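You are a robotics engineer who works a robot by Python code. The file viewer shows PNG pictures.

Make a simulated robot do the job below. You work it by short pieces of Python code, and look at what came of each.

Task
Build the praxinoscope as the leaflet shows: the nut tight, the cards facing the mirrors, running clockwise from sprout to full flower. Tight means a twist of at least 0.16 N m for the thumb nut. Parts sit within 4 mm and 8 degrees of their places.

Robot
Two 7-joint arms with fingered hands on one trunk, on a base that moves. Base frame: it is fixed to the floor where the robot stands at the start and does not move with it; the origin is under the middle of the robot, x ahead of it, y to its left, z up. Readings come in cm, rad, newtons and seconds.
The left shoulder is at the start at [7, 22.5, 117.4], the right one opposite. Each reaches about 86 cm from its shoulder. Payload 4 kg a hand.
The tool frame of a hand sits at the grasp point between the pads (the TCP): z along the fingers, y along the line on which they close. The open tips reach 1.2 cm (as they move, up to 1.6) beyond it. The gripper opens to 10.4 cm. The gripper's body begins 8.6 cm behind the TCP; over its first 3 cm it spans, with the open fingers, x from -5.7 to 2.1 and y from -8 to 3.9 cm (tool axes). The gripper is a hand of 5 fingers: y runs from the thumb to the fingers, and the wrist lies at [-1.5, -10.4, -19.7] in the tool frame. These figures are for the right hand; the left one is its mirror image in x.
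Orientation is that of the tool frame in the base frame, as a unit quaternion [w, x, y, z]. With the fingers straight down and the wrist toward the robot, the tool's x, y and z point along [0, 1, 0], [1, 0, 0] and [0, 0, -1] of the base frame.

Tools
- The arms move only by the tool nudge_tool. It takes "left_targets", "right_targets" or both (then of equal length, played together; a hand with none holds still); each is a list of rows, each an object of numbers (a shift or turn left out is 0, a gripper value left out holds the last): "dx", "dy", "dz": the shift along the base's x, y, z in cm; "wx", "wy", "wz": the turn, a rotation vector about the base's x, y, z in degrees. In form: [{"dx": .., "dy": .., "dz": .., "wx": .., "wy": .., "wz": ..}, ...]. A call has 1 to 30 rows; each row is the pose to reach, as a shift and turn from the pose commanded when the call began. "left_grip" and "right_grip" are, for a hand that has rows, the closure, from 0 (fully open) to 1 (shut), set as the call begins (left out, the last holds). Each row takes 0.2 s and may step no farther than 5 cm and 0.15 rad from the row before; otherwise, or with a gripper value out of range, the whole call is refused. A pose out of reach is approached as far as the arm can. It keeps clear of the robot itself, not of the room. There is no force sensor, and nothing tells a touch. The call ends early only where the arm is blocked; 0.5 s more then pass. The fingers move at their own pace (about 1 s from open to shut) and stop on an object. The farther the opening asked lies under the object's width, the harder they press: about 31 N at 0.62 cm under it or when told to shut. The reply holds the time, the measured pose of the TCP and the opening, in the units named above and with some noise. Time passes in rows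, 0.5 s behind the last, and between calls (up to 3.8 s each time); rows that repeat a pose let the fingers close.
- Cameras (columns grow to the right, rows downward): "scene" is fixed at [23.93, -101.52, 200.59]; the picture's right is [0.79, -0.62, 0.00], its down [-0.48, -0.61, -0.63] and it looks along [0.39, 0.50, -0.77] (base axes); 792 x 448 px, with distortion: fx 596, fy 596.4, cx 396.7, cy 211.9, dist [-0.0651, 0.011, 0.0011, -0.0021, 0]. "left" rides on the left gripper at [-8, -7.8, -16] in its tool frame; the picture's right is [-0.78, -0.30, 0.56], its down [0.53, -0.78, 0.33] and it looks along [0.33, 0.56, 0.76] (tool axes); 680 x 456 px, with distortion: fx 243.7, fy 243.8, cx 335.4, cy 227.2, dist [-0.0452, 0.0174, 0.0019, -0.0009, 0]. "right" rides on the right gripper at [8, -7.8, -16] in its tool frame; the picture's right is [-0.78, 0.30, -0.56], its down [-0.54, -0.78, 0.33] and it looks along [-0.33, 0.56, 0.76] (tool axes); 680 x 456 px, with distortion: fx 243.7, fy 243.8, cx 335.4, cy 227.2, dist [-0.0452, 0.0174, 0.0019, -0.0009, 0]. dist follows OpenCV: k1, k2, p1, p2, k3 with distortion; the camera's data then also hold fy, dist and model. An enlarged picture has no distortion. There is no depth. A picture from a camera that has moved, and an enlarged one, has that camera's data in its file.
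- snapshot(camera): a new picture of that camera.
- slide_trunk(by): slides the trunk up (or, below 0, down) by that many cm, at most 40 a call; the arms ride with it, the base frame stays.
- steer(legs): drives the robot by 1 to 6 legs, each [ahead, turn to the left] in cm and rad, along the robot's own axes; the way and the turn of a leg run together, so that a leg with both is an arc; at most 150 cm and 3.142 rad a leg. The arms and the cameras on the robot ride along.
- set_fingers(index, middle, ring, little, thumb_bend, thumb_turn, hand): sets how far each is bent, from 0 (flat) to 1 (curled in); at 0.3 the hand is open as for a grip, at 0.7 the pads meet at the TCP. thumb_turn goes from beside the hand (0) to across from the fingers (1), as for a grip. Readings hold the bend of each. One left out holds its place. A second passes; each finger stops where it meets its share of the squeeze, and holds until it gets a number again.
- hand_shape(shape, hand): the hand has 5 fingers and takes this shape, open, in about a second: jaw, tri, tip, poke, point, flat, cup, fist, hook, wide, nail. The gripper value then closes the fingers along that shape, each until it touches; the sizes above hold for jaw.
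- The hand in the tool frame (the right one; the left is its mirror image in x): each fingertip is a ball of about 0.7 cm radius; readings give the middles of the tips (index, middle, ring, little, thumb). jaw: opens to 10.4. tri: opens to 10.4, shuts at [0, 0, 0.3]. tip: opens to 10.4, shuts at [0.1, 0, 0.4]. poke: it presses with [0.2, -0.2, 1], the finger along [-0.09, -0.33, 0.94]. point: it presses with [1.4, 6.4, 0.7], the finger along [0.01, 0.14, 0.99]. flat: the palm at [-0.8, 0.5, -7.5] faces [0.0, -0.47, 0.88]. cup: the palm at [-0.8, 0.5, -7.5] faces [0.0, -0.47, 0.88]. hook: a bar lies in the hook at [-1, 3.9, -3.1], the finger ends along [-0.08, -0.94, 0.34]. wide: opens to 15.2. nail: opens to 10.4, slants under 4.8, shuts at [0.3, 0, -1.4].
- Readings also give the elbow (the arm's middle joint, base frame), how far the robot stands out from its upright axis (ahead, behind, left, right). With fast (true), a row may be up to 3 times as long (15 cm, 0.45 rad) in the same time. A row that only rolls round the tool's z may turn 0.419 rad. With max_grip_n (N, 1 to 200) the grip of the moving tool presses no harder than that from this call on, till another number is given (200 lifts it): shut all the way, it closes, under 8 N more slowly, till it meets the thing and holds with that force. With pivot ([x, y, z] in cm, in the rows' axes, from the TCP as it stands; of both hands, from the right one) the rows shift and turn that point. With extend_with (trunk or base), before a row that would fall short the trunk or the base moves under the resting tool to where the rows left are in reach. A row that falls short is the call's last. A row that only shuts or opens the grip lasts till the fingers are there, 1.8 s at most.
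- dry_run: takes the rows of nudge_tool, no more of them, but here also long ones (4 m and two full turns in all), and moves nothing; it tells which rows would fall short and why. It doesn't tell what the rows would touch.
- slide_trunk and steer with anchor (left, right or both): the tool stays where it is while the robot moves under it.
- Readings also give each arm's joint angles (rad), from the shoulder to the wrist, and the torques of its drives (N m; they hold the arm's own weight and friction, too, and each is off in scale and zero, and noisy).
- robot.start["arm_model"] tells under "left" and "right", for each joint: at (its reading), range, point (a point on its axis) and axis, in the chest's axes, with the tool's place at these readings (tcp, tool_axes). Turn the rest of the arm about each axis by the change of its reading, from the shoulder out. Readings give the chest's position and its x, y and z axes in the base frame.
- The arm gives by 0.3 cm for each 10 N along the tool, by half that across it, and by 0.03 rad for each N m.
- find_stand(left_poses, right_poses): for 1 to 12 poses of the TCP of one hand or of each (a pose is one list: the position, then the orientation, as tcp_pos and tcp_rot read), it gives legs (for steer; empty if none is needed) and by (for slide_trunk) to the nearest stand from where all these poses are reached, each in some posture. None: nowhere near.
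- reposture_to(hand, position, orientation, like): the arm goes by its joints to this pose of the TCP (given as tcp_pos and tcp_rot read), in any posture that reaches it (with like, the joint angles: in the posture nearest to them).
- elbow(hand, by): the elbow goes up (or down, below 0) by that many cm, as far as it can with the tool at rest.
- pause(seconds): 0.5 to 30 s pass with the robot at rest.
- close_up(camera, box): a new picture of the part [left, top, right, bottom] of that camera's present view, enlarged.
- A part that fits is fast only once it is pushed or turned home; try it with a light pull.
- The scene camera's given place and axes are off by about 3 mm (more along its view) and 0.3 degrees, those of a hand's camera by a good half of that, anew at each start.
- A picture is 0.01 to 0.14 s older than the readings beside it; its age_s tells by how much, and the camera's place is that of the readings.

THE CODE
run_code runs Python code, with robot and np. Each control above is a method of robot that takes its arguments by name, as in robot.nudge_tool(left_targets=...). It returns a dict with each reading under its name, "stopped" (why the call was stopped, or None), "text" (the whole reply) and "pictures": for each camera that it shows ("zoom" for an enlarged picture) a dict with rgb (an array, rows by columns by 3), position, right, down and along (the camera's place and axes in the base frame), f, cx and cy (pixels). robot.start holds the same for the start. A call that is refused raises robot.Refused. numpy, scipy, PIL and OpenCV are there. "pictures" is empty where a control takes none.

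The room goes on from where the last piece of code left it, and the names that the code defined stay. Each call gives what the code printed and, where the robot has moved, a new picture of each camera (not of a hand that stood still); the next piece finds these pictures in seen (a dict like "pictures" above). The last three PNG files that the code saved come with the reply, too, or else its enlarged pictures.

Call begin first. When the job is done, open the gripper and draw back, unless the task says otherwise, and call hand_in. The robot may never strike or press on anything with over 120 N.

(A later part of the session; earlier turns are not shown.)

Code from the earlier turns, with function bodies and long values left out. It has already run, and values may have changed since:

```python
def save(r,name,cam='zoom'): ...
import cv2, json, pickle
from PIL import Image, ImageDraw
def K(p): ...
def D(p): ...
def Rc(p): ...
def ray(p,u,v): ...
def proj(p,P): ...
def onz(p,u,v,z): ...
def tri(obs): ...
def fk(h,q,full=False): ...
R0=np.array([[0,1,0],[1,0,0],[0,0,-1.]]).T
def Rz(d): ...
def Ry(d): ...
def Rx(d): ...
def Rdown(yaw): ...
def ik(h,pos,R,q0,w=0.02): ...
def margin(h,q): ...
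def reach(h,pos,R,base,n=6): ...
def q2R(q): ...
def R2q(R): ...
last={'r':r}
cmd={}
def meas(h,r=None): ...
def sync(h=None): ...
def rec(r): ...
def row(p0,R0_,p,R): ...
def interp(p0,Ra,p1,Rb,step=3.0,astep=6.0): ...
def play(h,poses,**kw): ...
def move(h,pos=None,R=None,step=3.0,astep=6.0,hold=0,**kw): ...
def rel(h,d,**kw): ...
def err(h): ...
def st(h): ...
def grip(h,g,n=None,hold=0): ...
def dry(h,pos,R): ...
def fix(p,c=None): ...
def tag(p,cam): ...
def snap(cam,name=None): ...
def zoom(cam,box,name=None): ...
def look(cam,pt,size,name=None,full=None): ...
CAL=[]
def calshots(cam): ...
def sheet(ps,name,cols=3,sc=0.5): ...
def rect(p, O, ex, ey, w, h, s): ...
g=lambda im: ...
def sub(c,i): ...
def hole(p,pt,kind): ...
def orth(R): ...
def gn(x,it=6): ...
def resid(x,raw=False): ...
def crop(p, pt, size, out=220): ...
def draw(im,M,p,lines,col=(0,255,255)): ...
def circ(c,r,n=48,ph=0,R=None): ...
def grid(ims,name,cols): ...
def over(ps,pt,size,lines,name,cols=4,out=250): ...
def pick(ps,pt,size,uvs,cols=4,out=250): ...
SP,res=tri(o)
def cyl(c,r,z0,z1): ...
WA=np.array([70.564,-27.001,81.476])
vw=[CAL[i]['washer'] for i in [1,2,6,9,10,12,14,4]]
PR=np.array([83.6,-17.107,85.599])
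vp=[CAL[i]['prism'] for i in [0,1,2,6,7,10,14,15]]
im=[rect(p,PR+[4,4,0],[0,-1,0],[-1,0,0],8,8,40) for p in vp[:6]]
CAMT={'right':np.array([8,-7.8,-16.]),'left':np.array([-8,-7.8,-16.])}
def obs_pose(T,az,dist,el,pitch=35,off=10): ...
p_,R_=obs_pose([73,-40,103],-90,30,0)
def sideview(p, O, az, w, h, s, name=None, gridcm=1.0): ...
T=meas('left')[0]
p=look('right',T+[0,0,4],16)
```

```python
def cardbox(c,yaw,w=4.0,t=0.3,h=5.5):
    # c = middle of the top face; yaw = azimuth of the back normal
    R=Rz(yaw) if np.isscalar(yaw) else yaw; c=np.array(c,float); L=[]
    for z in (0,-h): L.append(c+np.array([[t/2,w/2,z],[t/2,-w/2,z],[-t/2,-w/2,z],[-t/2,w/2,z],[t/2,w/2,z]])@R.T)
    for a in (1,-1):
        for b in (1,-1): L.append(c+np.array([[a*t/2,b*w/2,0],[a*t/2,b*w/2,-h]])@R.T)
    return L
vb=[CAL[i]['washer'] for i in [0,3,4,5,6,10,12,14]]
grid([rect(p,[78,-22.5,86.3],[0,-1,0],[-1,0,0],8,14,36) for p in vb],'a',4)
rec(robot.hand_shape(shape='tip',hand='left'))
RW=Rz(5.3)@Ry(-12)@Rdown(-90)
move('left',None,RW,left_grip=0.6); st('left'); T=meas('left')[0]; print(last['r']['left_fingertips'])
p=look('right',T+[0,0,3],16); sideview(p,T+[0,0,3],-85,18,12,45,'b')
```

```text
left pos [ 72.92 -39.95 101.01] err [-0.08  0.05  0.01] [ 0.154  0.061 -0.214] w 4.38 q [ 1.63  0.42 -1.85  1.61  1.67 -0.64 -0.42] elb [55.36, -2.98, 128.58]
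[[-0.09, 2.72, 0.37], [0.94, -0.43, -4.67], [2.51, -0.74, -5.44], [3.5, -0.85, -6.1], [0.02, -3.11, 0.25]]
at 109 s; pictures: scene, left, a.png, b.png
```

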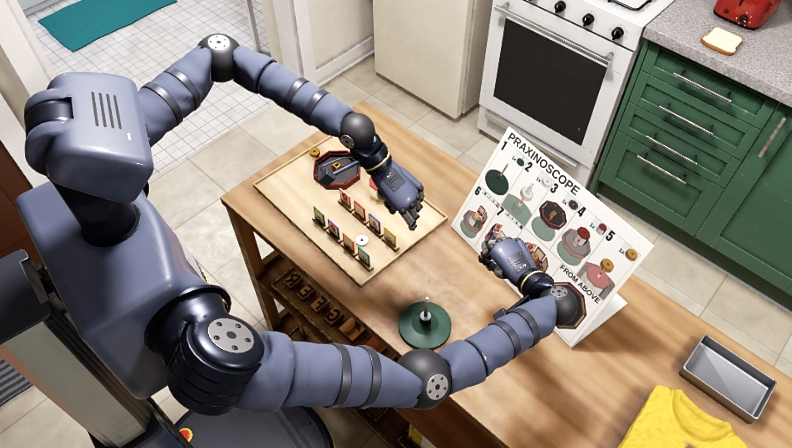

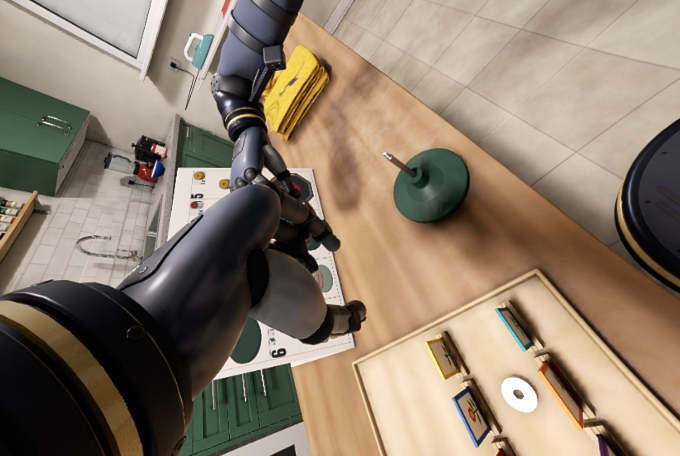

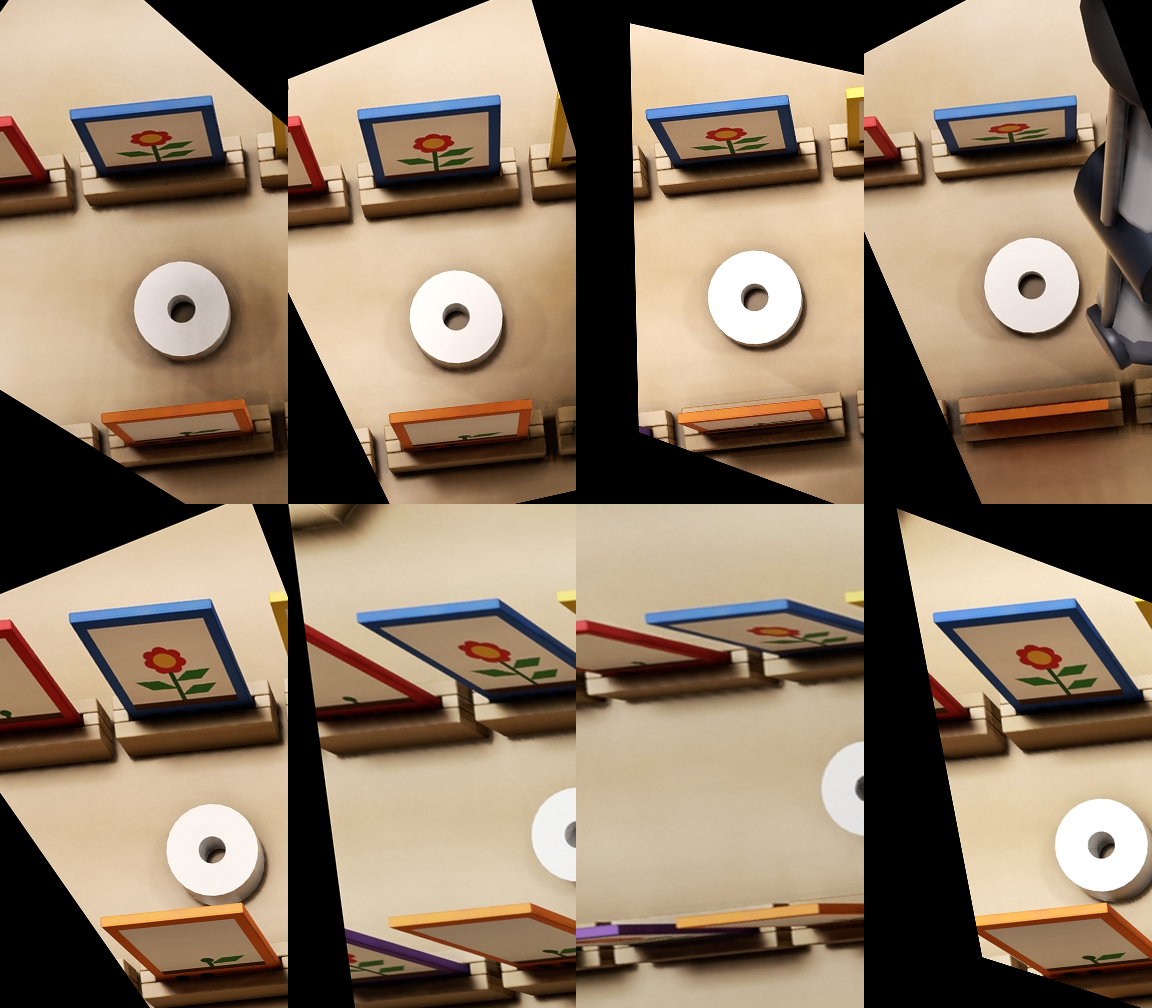

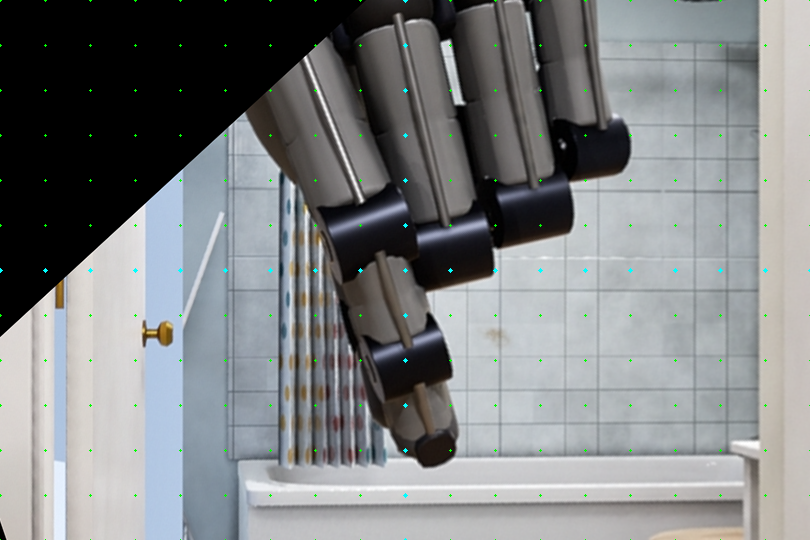

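```python
PC=np.array([0,-0.1,0.33])
def at(pt,R,pc=PC): return np.array(pt,float)-R@pc
move('left',at([WA[0],WA[1],92],RW),RW); 
move('left',at([WA[0],WA[1],86],RW),RW,step=1.5)
move('left',at([WA[0],WA[1],83],RW),RW,step=1.0,hold=1); st('left')
pl=look('left',WA,9,'a'); pr=look('right',WA+[0,0,2],12); sideview(pr,WA+[0,0,2],-85,14,10,55,'b'); look('scene',WA,10,'c')
```

```text
left pos [ 70.65 -27.03  83.39] err [0.145 0.077 0.067] [ 0.149  0.175 -0.214] w 4.08 q [ 1.29  0.67 -1.93  1.55  1.71 -0.41 -0.88] elb [50.48, 3.76, 119.34]
at 113 s; pictures: scene, left, a.png, b.png, c.png
```

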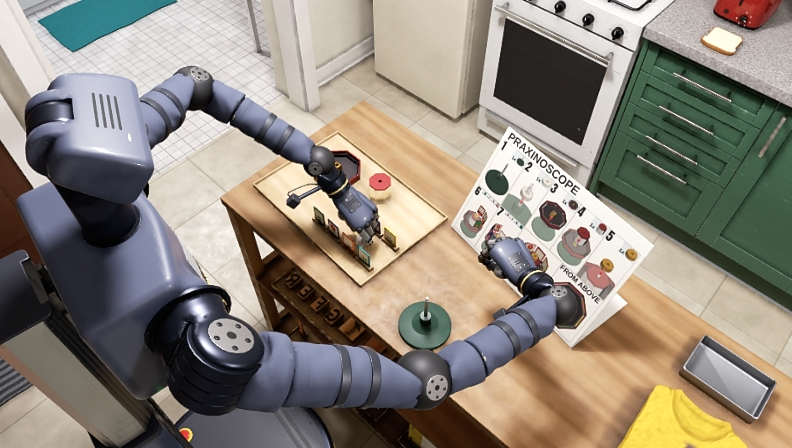

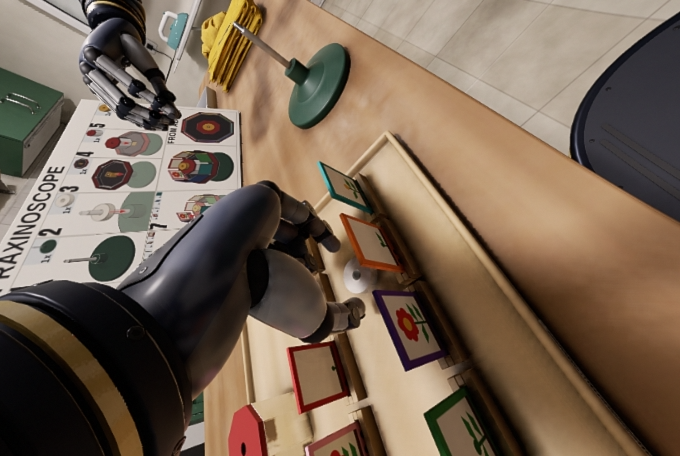

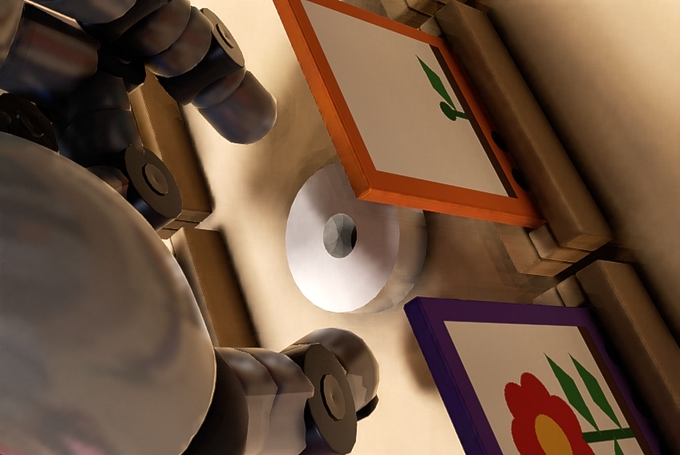

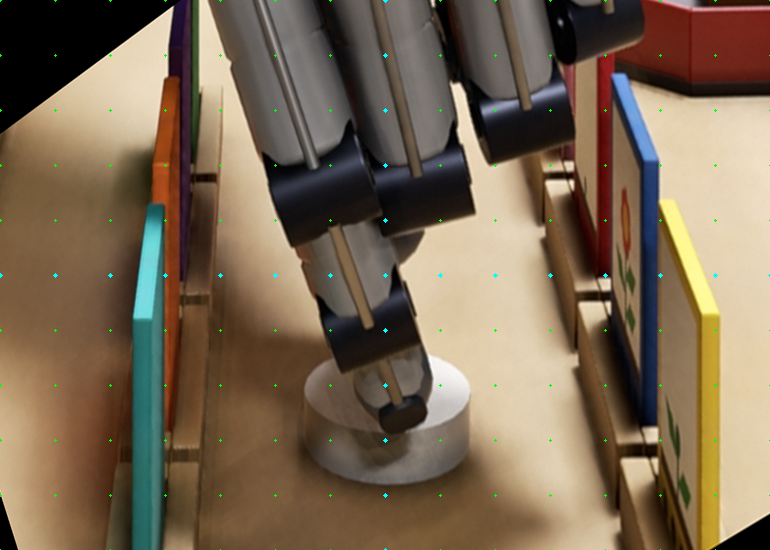

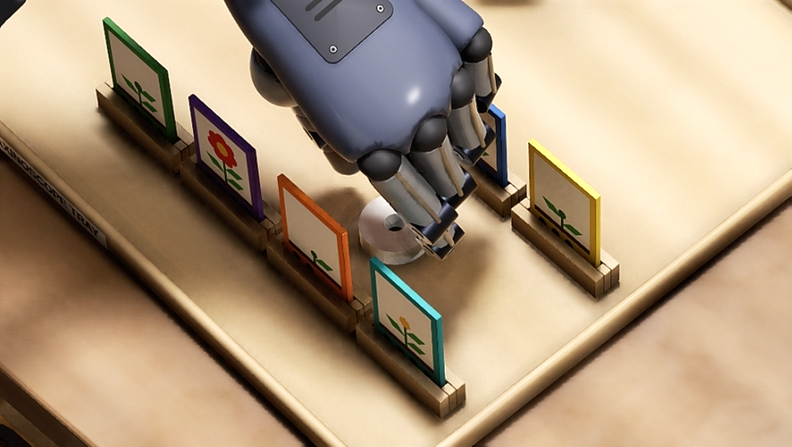

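```python
for z in [82.2,81.8,81.6,81.45]:
    move('left',at([WA[0]-0.11,WA[1]-0.05,z],RW),RW,step=0.5,hold=1); st('left'); print(last['r']['left_fingertips'][0],last['r']['left_fingertips'][4],last['r']['left_joint torques'])
pl=look('left',WA,9,'a'); pr=look('right',WA+[0,0,2],12); sideview(pr,WA+[0,0,2],-85,14,10,55,'b')
```

```text
left pos [ 70.61 -27.07  82.59] err [0.215 0.087 0.067] [ 0.161  0.176 -0.327] w 4.08 q [ 1.27  0.66 -1.92  1.53  1.71 -0.41 -0.89] elb [50.48, 3.66, 118.52]
[-0.09, 2.72, 0.37] [0.03, -2.85, 0.34] [15.77, 0.96, 6.85, 1.65, -0.02, 0.81, -0.06]
left pos [ 70.48 -27.04  82.26] err [0.085 0.117 0.137] [ 0.149  0.175 -0.214] w 4.08 q [ 1.26  0.66 -1.92  1.52  1.71 -0.4  -0.9 ] elb [50.38, 3.69, 118.26]
[-0.09, 2.72, 0.37] [0.03, -2.85, 0.34] [15.96, 1.14, 7.19, 1.84, -0.04, 0.58, -0.1]
left pos [ 70.45 -27.02  82.08] err [0.055 0.137 0.157] [ 0.149  0.175 -0.214] w 4.08 q [ 1.25  0.65 -1.92  1.52  1.71 -0.4  -0.9 ] elb [50.59, 3.6, 118.05]
[-0.09, 2.72, 0.37] [0.03, -2.85, 0.34] [15.31, 0.72, 6.83, 1.33, -0.01, 0.78, -0.02]
left pos [ 70.48 -27.01  81.9 ] err [0.085 0.147 0.127] [ 0.149  0.175 -0.214] w 4.08 q [ 1.25  0.65 -1.92  1.52  1.71 -0.4  -0.91] elb [50.48, 3.5, 117.88]
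[-0.09, 2.72, 0.37] [0.03, -2.85, 0.34] [14.99, 0.7, 7.04, 0.84, 0.17, 0.66, -0.15]
at 115 s; pictures: scene, left, a.png, b.png
```

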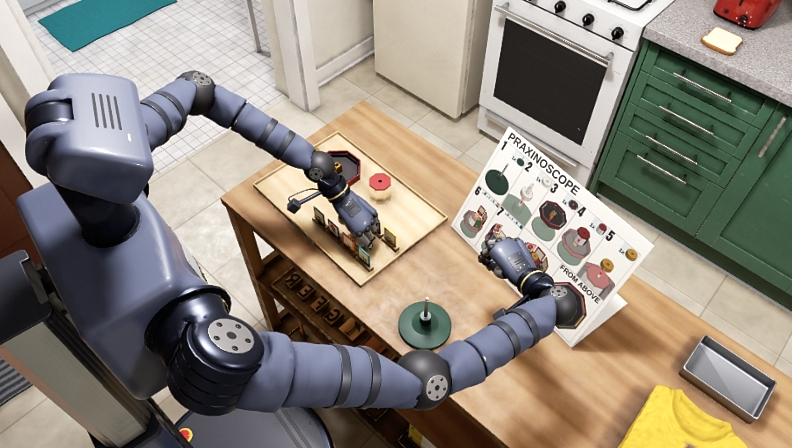

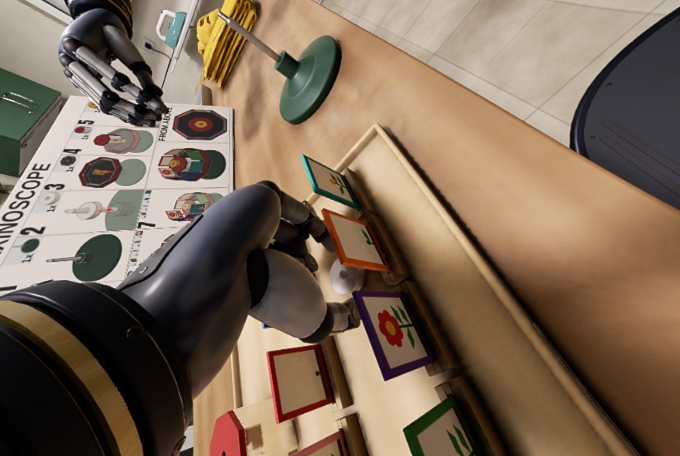

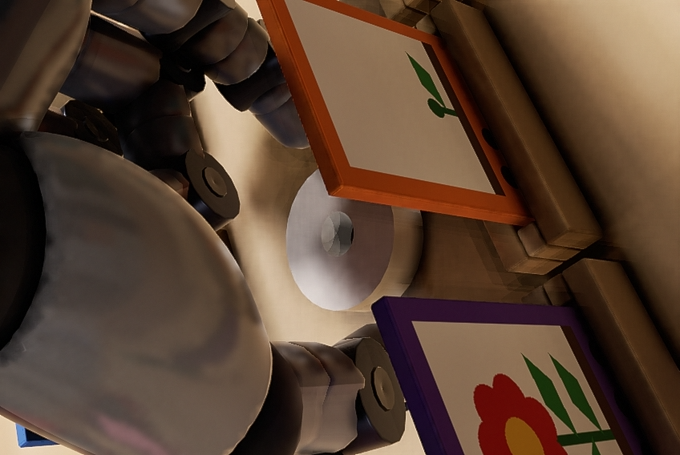

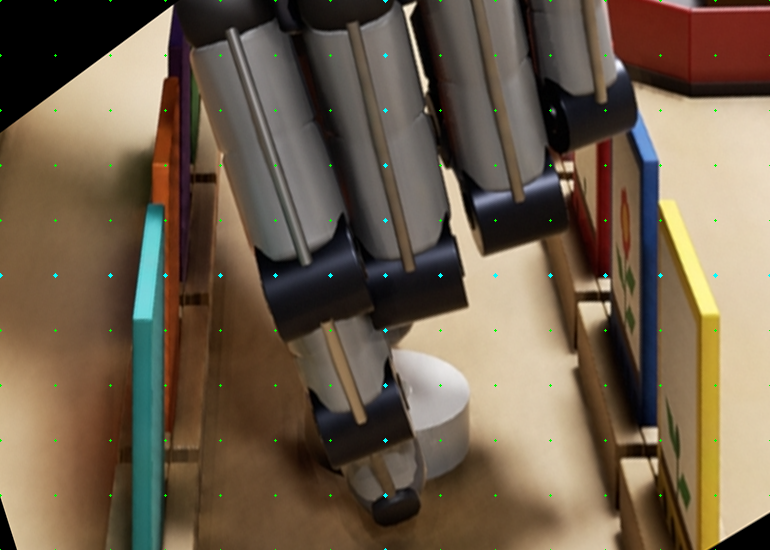

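```python
grip('left',1.0,6); st('left'); print(last['r']['left_fingertips'],last['r']['left_joint torques'])
look('left',WA,7,'a')
rel('left',[0,0,1.2],step=0.4); st('left'); print(last['r']['left_fingertips'])
pl=look('left',WA+[0,0,1.2],7,'b'); pr=look('right',WA+[0,0,2],12); sideview(pr,WA+[0,0,2],-85,14,10,55,'c')
```

```text
left pos [ 70.49 -27.02  81.94] err [0.095 0.137 0.167] [ 0.149  0.175 -0.214] w 2.38 q [ 1.25  0.65 -1.92  1.52  1.71 -0.4  -0.91] elb [50.48, 3.5, 117.88]
[[0.0, 1.91, 0.41], [0.84, -0.41, -5.25], [2.45, -0.73, -6.12], [3.57, -0.69, -6.66], [0.03, -2.01, 0.32]] [15.35, 1.49, 7.0, 0.98, 0.08, 0.54, -0.14]
left pos [ 70.44 -27.09  82.97] err [ 0.045  0.067 -0.003] [ 0.154  0.061 -0.214] w 2.41 q [ 1.28  0.66 -1.94  1.54  1.7  -0.4  -0.88] elb [50.38, 3.96, 119.08]
[[0.0, 1.91, 0.41], [0.85, -0.28, -5.89], [2.55, -0.52, -6.5], [3.66, -0.46, -6.98], [0.02, -2.01, 0.28]]
at 118 s; pictures: scene, left, a.png, b.png, c.png
```

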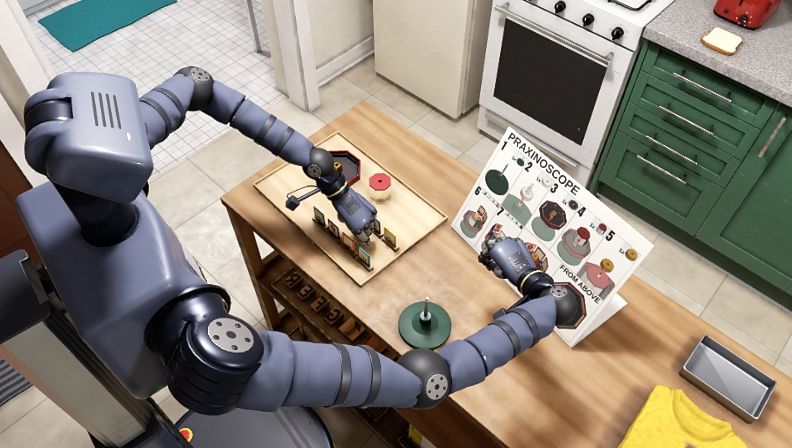

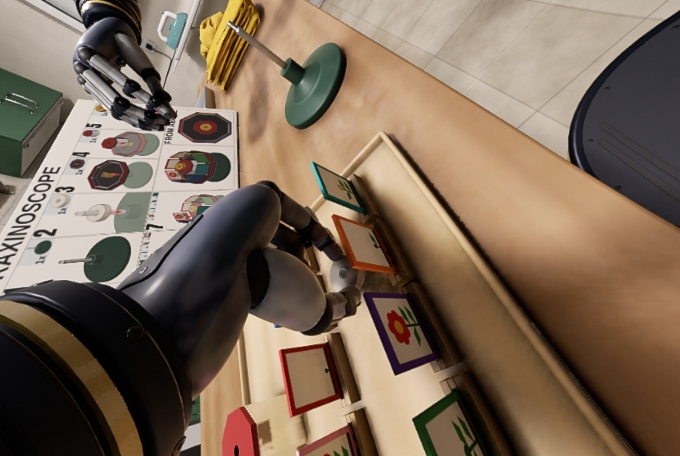

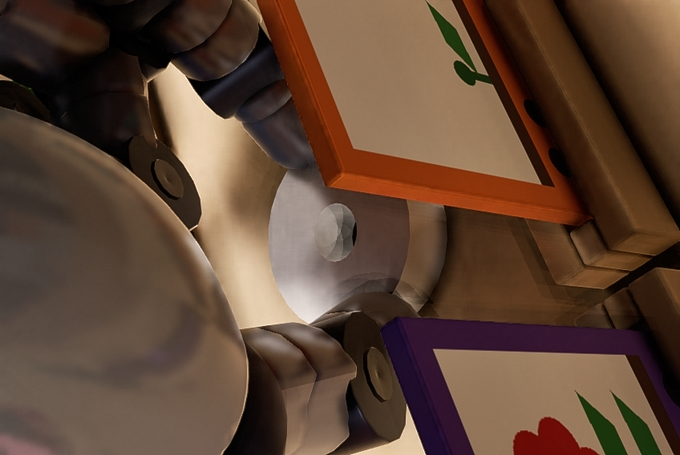

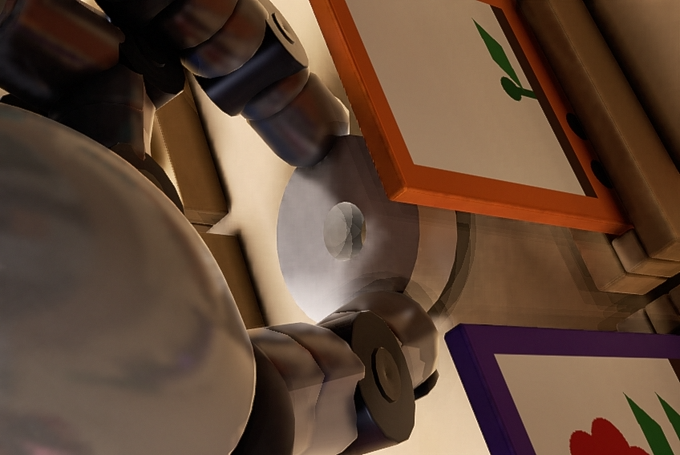

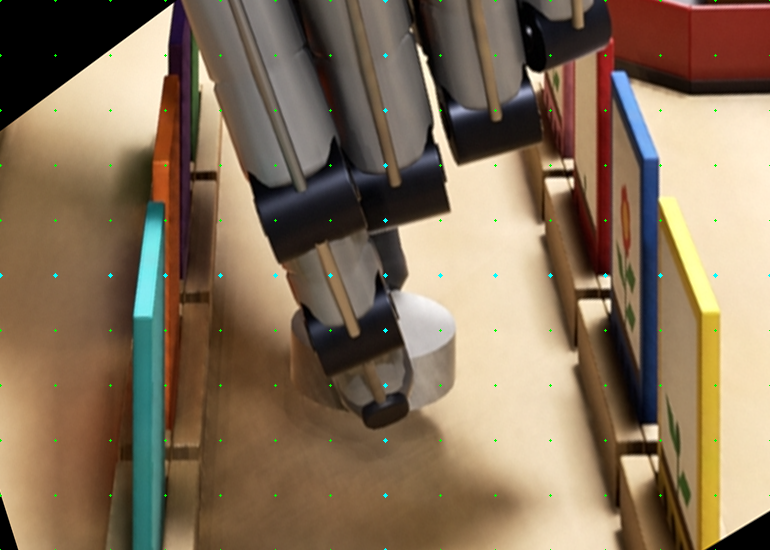

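```python
rel('left',[0,0,3],step=0.8); rel('left',[0,0,12],step=2)
RW2=Rz(45)@RW
move('left',at([SP[0],SP[1]+4,97],RW2),RW2,step=2,astep=5)
p_,R_=obs_pose([73.1,-47,92],-92,23,8,off=12); print(p_,dry('right',p_,R_))
move('right',p_,R_); st('right')
move('left',at([SP[0],SP[1],94.6],RW2),RW2,step=1.5,hold=2); st('left')
def both(pt,size,names=('a','b')):
    f=snap('left'); pl=look('left',pt,size,names[0] if names else None,full=f); pr=look('right',pt,size,names[1] if names else None); return pl,pr
pl,pr=both(SP+[0,0,1],6)
```

```text
[ 83.833 -56.593  86.568] right hand would fall short: row 1 (row 1: the arm is stretched; short by 0.8 cm and 0.0 rad; the last pose is in reach with the trunk moved by -15.0 cm; with extend_with the robot looks for a place from which the rows are in reach)
right fingertips at the last pose, as now bent (base frame): [[83.3, -55.7, 86.6], [84.9, -56.4, 86.5], [86.4, -56.7, 86.9], [87.7, -57.7, 87.9], [83.7, -56.6, 86.3]]
right pos [ 83.67 -56.24  87.63] err [-0.163  0.353  1.062] [0.161 0.049 0.418] w 0.0 q [ 1.06  0.26 -0.53  0.02  1.95 -1.46 -2.03] elb [55.07, -67.75, 112.91]
left pos [ 73.34 -47.13  95.01] err [0.208 0.025 0.087] [ 0.012  0.233 -0.449] w 0.01 q [ 1.45  0.12 -1.82  1.54  0.79 -1.01  0.94] elb [57.49, -13.09, 123.1]
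at 126 s; pictures: scene, right, left, a.png, b.png
```

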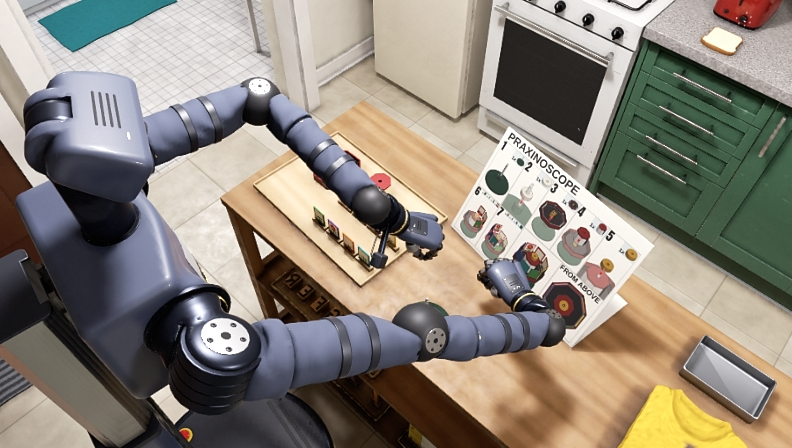

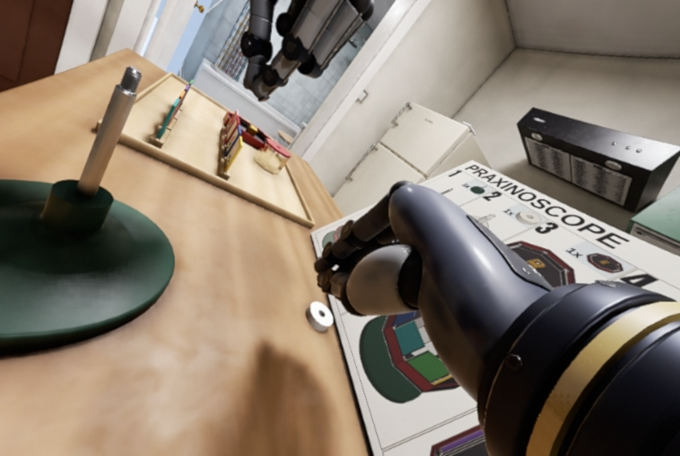

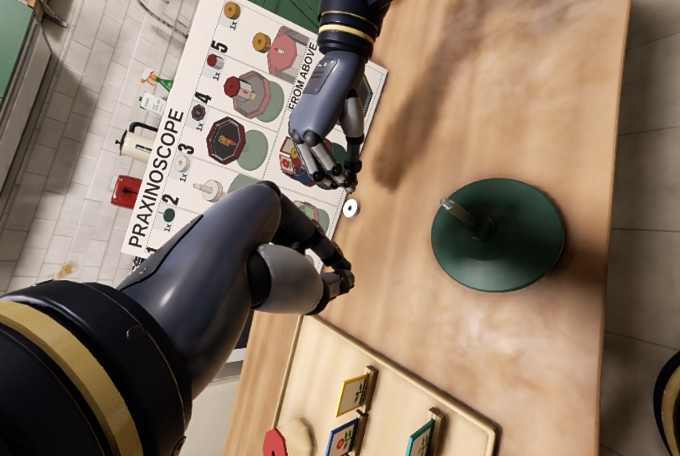

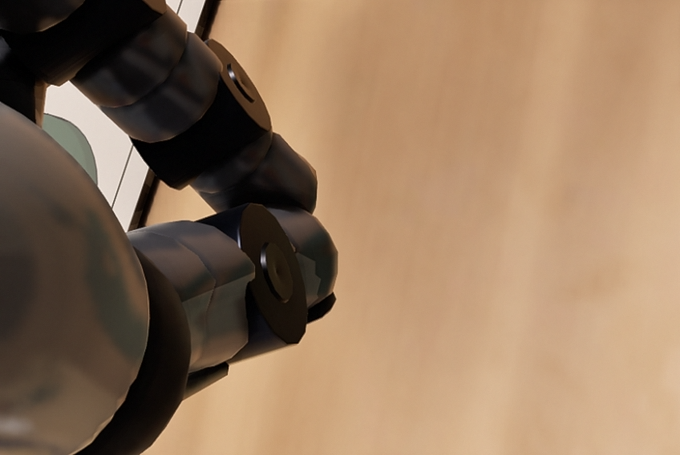

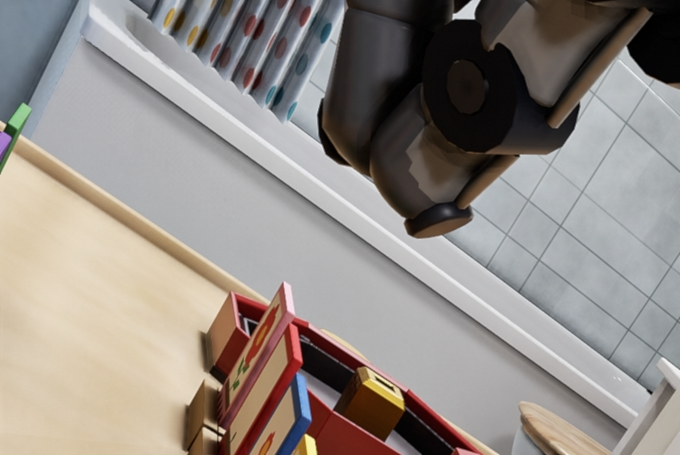

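```python
fl=snap('left'); fr=snap('right'); fs=snap('scene')
w=tri([(fl,350,208),(fr,321,316)]); print('washer',w)
s2=tri([(fl,444,202),(fr,135,71)]); print('spindle',s2, s2[0]-SP)
print('spindle in scene at 107 s',onz(fs,427,298,92.45))
look('left',s2[0]-[0,0,6],16,'a',full=fl); look('left',w[0],7,'b',full=fl)
zoom('scene',[245,120,460,325],'c')
import os; print(sorted(os.listdir('.'))[-60:])
```

```text
washer (array([ 88.919, -53.685,  80.652]), [0.035, 0.035])
spindle (array([ 68.237, -54.182,  92.408]), [0.046, 0.046]) [-4.862 -7.143 -0.039]
spindle in scene at 107 s [ 68.366 -54.406  92.45 ]
['.link', '.mark', '.new', '.shown', 'a.png', 'b.png', 'c.png', 'l0.png', 'now.json', 'pics', 'printed.txt', 'r0.png', 's0.png', 'sh_jaw.png', 'sh_nail.png', 'sh_tip.png', 'sh_tri.png']
at 126 s; pictures: a.png, b.png, c.png
```

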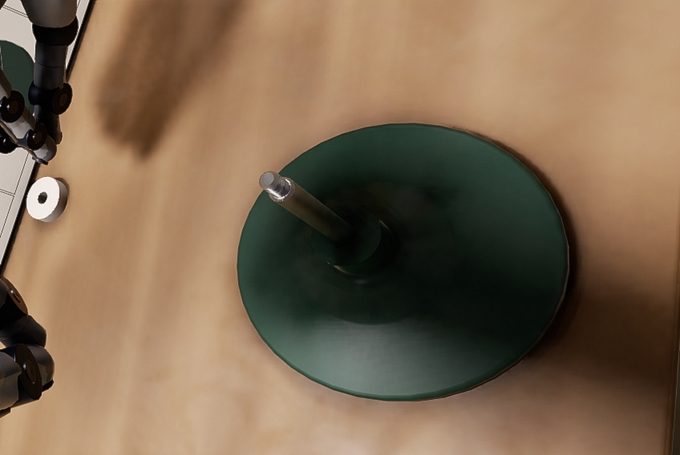

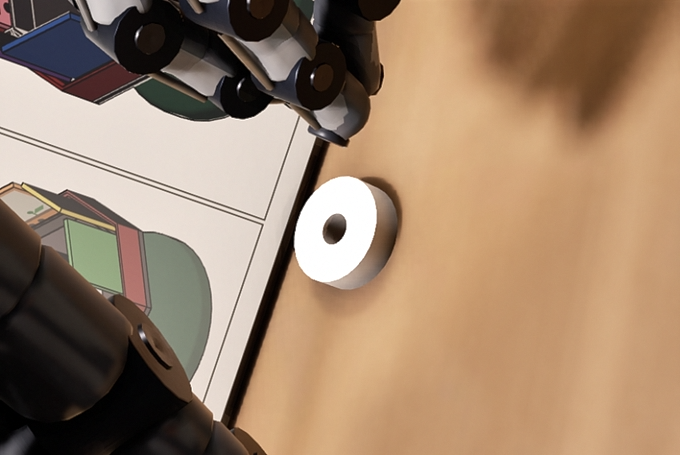

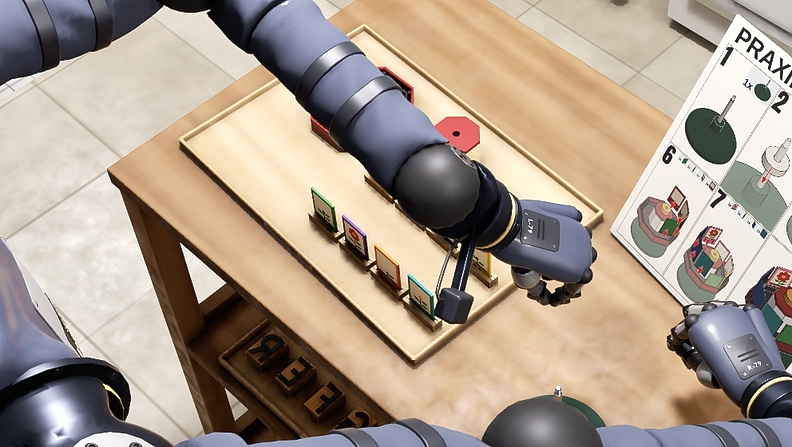

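```python
SP0=SP.copy(); SP=s2[0].copy()
sync('right'); rel('right',[-2,-2,5])
move('left',[75,-42,98],Rdown(0))
rec(robot.hand_shape(shape='nail',hand='left')); grip('left',0.6,5); st('left'); print(last['r']['left_fingertips'])
T=meas('left')[0]
p=look('right',T+[0,0,3],12); sideview(p,T+[0,0,3],-90,16,10,50,'a')
grip('left',0.72,5); st('left'); print(last['r']['left_fingertips'])
p=look('right',T+[0,0,3],12); sideview(p,T+[0,0,3],-90,16,10,50,'b')
```

```text
left pos [ 75.   -41.9   98.09] err [0.   0.1  0.09] [-0.081  0.243 -0.162] w 4.0 q [ 1.4   0.2  -1.67  1.58  0.75 -1.36  1.5 ] elb [57.07, -10.45, 121.97]
[[-0.17, 2.56, -1.39], [0.94, -0.26, -5.06], [2.55, -0.74, -5.84], [3.55, -0.79, -6.4], [-0.24, -2.58, -1.58]]
left pos [ 75.   -41.9   98.09] err [0.   0.1  0.09] [-0.081  0.243 -0.162] w 2.98 q [ 1.4   0.2  -1.67  1.58  0.75 -1.36  1.5 ] elb [57.07, -10.45, 121.97]
[[-0.22, 2.08, -1.44], [0.9, -0.33, -4.78], [2.45, -0.66, -5.68], [3.65, -0.79, -6.15], [-0.25, -2.29, -1.52]]
at 133 s; pictures: scene, right, left, a.png, b.png
```

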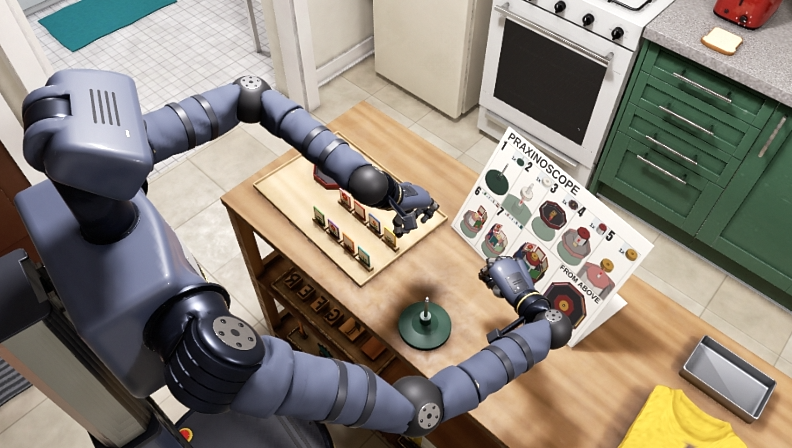

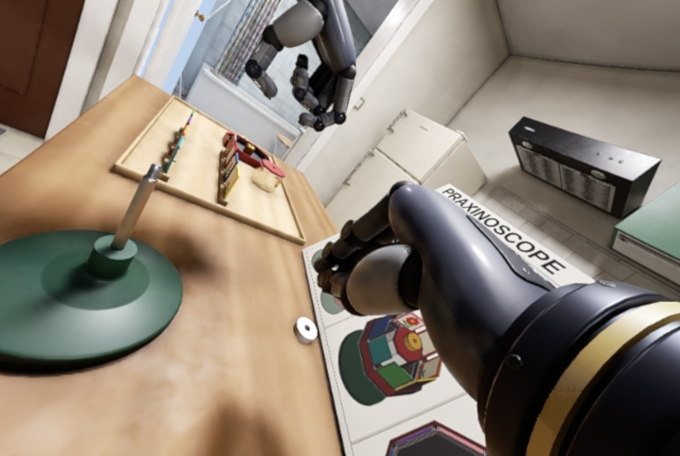

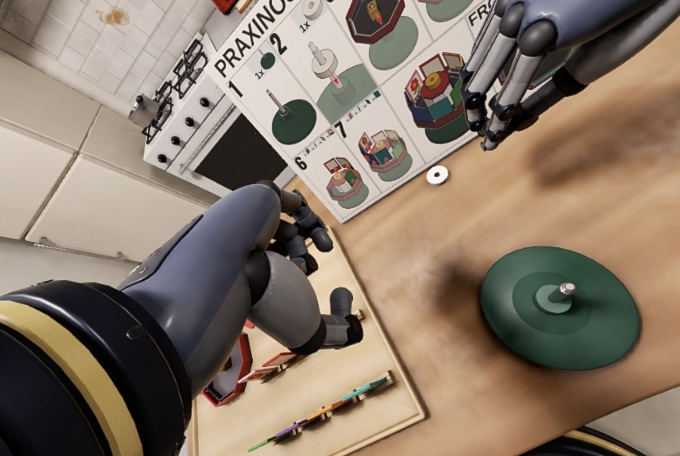

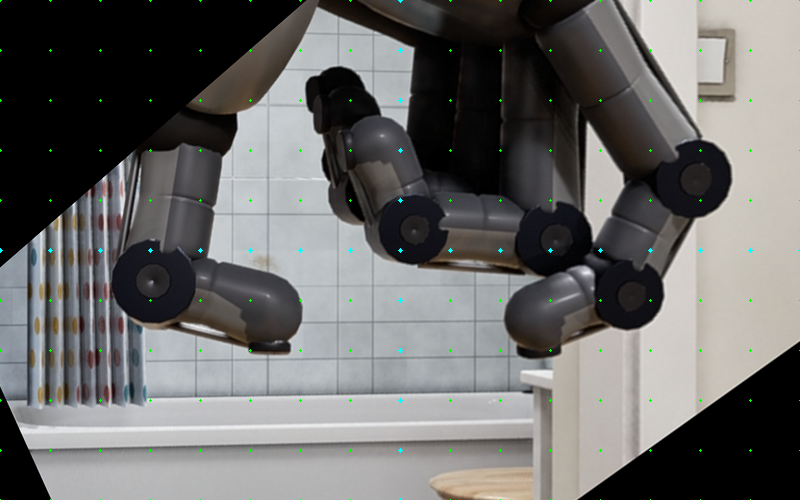

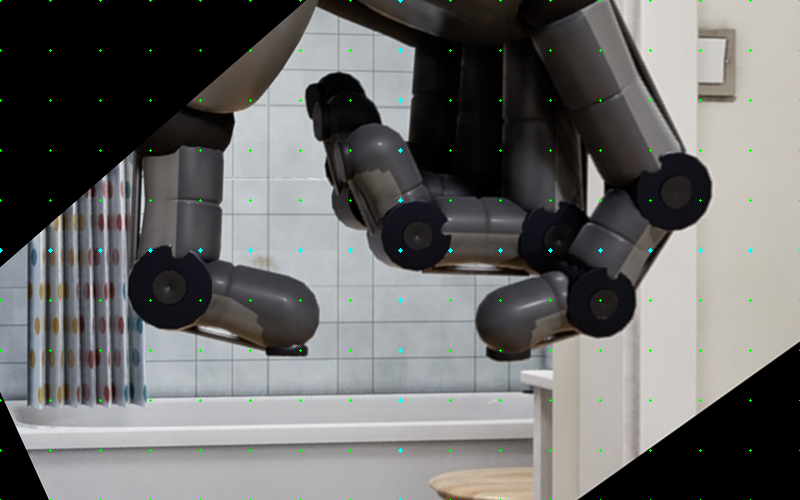

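```python
move('left',[72,-30,106],Rdown(-20)); rel('right',[-2,0,9])
rec(robot.slide_trunk(by=-8)); 
for h in cmd: cmd[h]=(cmd[h][0]+[0,0,-8],cmd[h][1])
st('left'); st('right')
rec(robot.hand_shape(shape='poke',hand='right')); print(last['r']['right_fingertips'],last['r']['right_grip_width'])
RP=Rz(20)@Ry(-28)@R0
W2=np.array([88.92,-53.68,80.78])
for R_ in [RP,Rz(0)@Ry(-28)@R0]:
    print(dry('right',W2+[0,0,3],R_))
pl=look('left',W2,6,'a'); pr=look('right',W2,6,'b')
```

```text
left pos [ 71.91 -30.08  98.32] err [-0.09 -0.08  0.32] [-0.16   0.028  0.05 ] w 2.85 q [ 1.58  0.67 -1.63  1.96  1.   -1.15  1.06] elb [51.78, 3.99, 119.73]
right pos [ 79.62 -58.35  93.63] err [-0.04 -0.1  -0.02] [-0.017 -0.143  0.074] w 0.0 q [ 0.74  0.65 -0.45  1.15  1.98 -1.31 -1.33] elb [45.42, -79.3, 100.9]
[[0.24, 0.48, 0.43], [-0.88, -0.25, -4.19], [-2.49, -0.74, -5.18], [-3.87, -0.9, -5.67], [1.02, -0.03, -3.96]] 0.0
every row is in reach
right fingertips at the last pose, as now bent (base frame): [[89.4, -53.3, 83.6], [87.2, -55.3, 87.3], [87.0, -57.1, 88.0], [87.1, -58.6, 88.3], [86.8, -53.4, 87.1]]
every row is in reach
right fingertips at the last pose, as now bent (base frame): [[89.5, -53.5, 83.6], [86.7, -54.6, 87.3], [85.9, -56.2, 88.0], [85.5, -57.6, 88.3], [87.0, -52.7, 87.1]]
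at 139 s; pictures: scene, right, left, a.png, b.png
```

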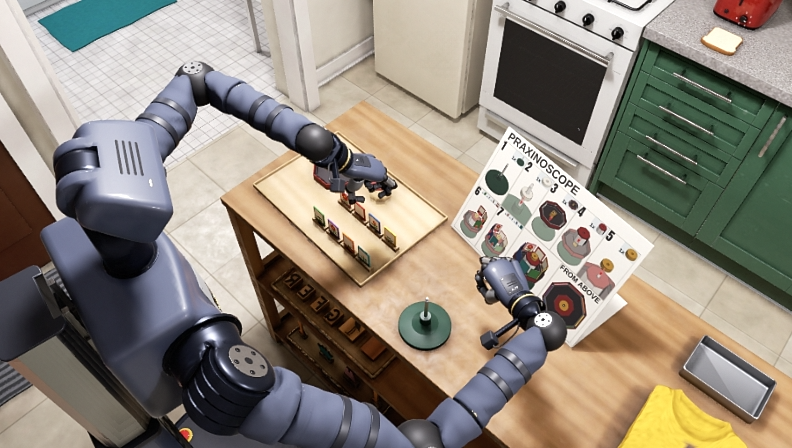

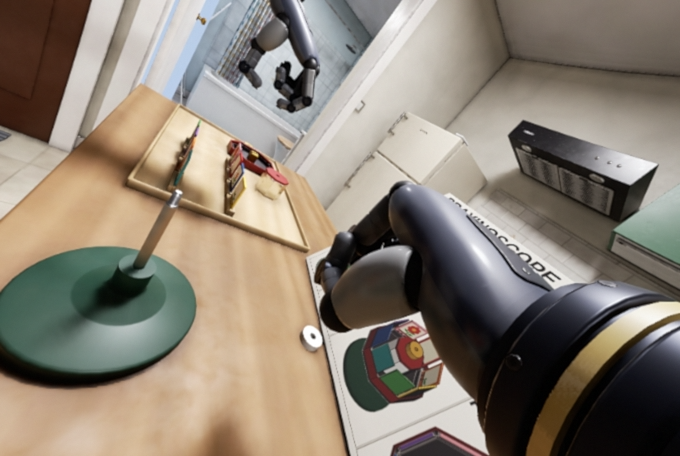

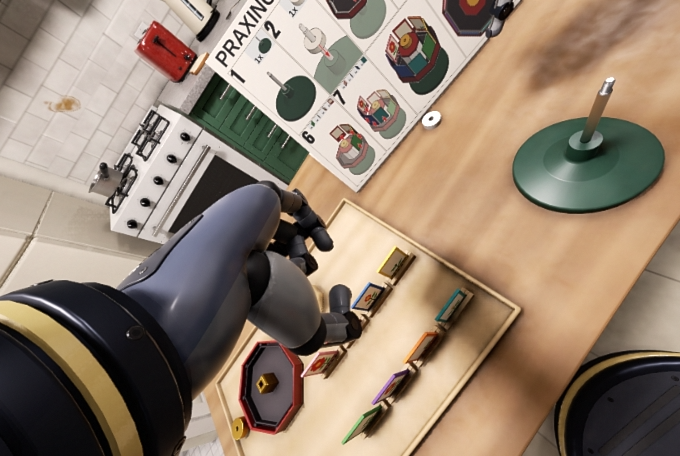

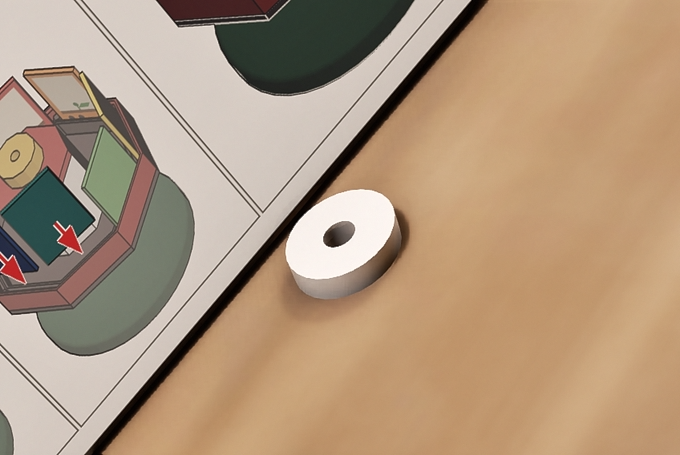

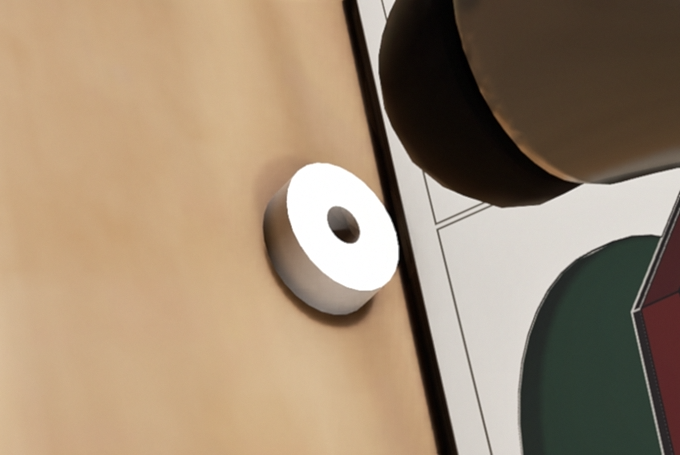

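```python
W2,res=tri([(pl,339,234),(pr,343,224.5)]); print(W2,res)
RP=Rz(32)@Ry(-6)@R0; PK=np.array([0.24,0.48,0.43])
print(dry('right',at(W2+[-3,0,10],RP,PK),RP))
move('right',at(W2+[-3,0,11],RP,PK),RP); st('right')
r=rec(robot.elbow(hand='right',by=10)); st('right')
move('right',at(W2+[0,0,2],RP,PK),RP,step=1.5,hold=1); st('right'); print(last['r']['right_fingertips'][0])
pl=look('left',W2+[0,0,3],14,'a'); pr=look('right',W2,6,'b')
```

```text
[ 88.853 -53.691  80.853] [0.069, 0.069]
every row is in reach
right fingertips at the last pose, as now bent (base frame): [[85.8, -53.8, 90.8], [85.4, -55.4, 95.3], [85.9, -57.0, 96.3], [86.4, -58.3, 96.7], [84.6, -53.6, 95.0]]
right pos [ 85.6  -54.09  92.15] err [ 0.062  0.081 -0.08 ] [0.201 0.316 0.265] w 0.0 q [ 0.95  0.6  -0.82  1.43  0.99 -1.07  0.02] elb [49.8, -77.52, 104.12]
right pos [ 85.55 -54.16  92.12] err [ 0.012  0.011 -0.11 ] [0.145 0.216 0.26 ] w 0.0 q [ 1.4   0.74 -1.57  1.43  1.3  -0.7   0.24] elb [51.42, -80.83, 114.98]
right pos [ 88.66 -54.22  83.12] err [ 0.122 -0.049 -0.11 ] [0.195 0.318 0.321] w 0.0 q [ 1.24  0.59 -1.56  1.12  1.39 -0.55  0.01] elb [52.78, -76.81, 110.66]
[0.31, -0.06, 0.29]
at 145 s; pictures: scene, right, a.png, b.png
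```

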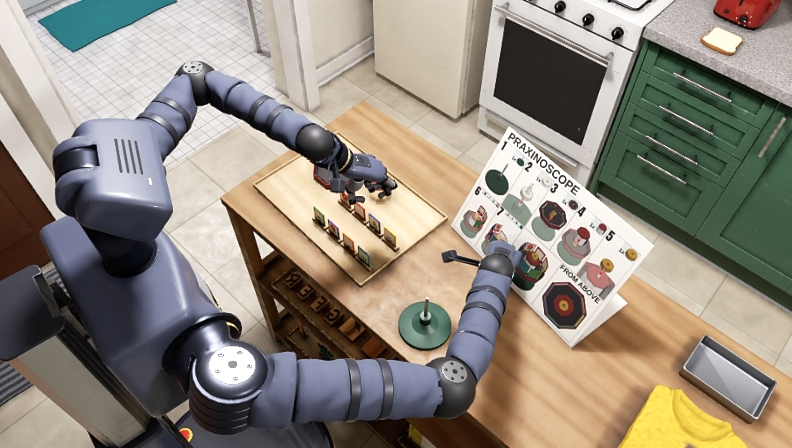

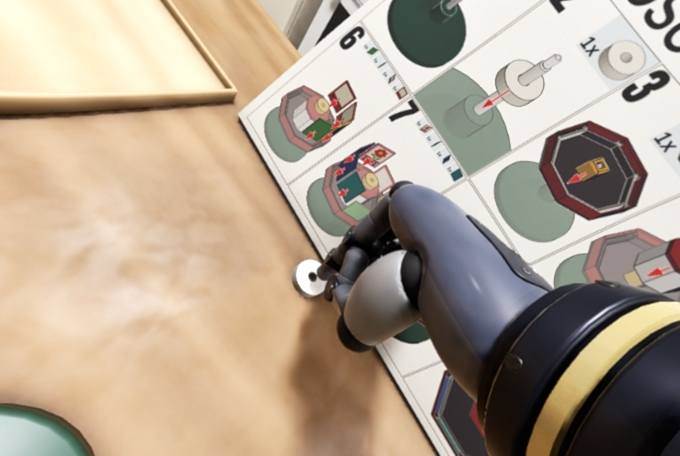

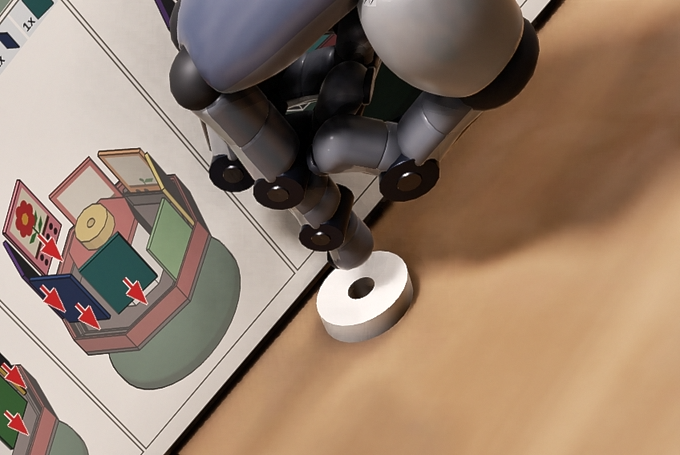

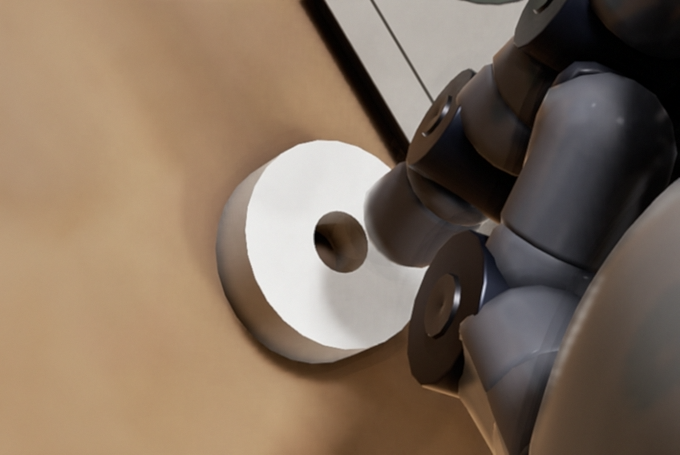

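```python
PK=np.array([0.28,-0.05,0.33])
for dz in [1.2,0.8,0.6,0.45]:
    move('right',at(W2+[-0.1,0,dz],RP,PK),RP,step=0.6,hold=1); st('right'); print(last['r']['right_fingertips'][0],last['r']['right_joint torques'])
rel('right',[-2,1,0],step=0.5); st('right')
pl=look('left',W2+[-2,1,3],14,'a'); pr=look('right',W2+[-2,1,0],6,'b')
```

```text
right pos [ 88.99 -53.92  82.34] err [ 0.075 -0.    -0.046] [0.14  0.218 0.315] w 0.0 q [ 1.22  0.57 -1.55  1.09  1.4  -0.54 -0.01] elb [53.27, -76.07, 109.99]
[0.31, -0.06, 0.29] [14.69, 1.6, 8.13, 0.96, -0.06, 0.93, 0.12]
right pos [ 89.01 -53.92  81.97] err [ 0.095 -0.    -0.016] [0.201 0.316 0.265] w 0.0 q [ 1.22  0.56 -1.55  1.08  1.4  -0.53 -0.01] elb [53.13, -76.27, 109.85]
[0.31, -0.06, 0.29] [14.9, 2.16, 8.02, 1.08, 0.02, 0.91, 0.08]
right pos [ 89.08 -53.99  81.91] err [ 0.165 -0.07   0.124] [0.245 0.16  0.263] w 0.0 q [ 1.22  0.56 -1.55  1.08  1.4  -0.53 -0.02] elb [53.11, -75.89, 109.4]
[0.21, -0.12, 0.37] [13.82, 2.51, 6.81, 0.75, -0.07, 0.51, 0.02]
right pos [ 89.03 -53.99  81.94] err [ 0.115 -0.07   0.304] [0.293 0.01  0.16 ] w 0.0 q [ 1.21  0.56 -1.55  1.08  1.4  -0.52 -0.02] elb [53.11, -75.89, 109.4]
[0.22, -0.01, 0.24] [12.24, 2.0, 5.58, 1.27, 0.02, 0.32, 0.1]
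right pos [ 87.16 -52.88  82.  ] err [0.245 0.04  0.364] [ 0.282 -0.246  0.153] w 0.0 q [ 1.21  0.6  -1.57  1.2   1.25 -0.52  0.16] elb [52.39, -76.96, 109.8]
at 149 s; pictures: scene, right, a.png, b.png
```

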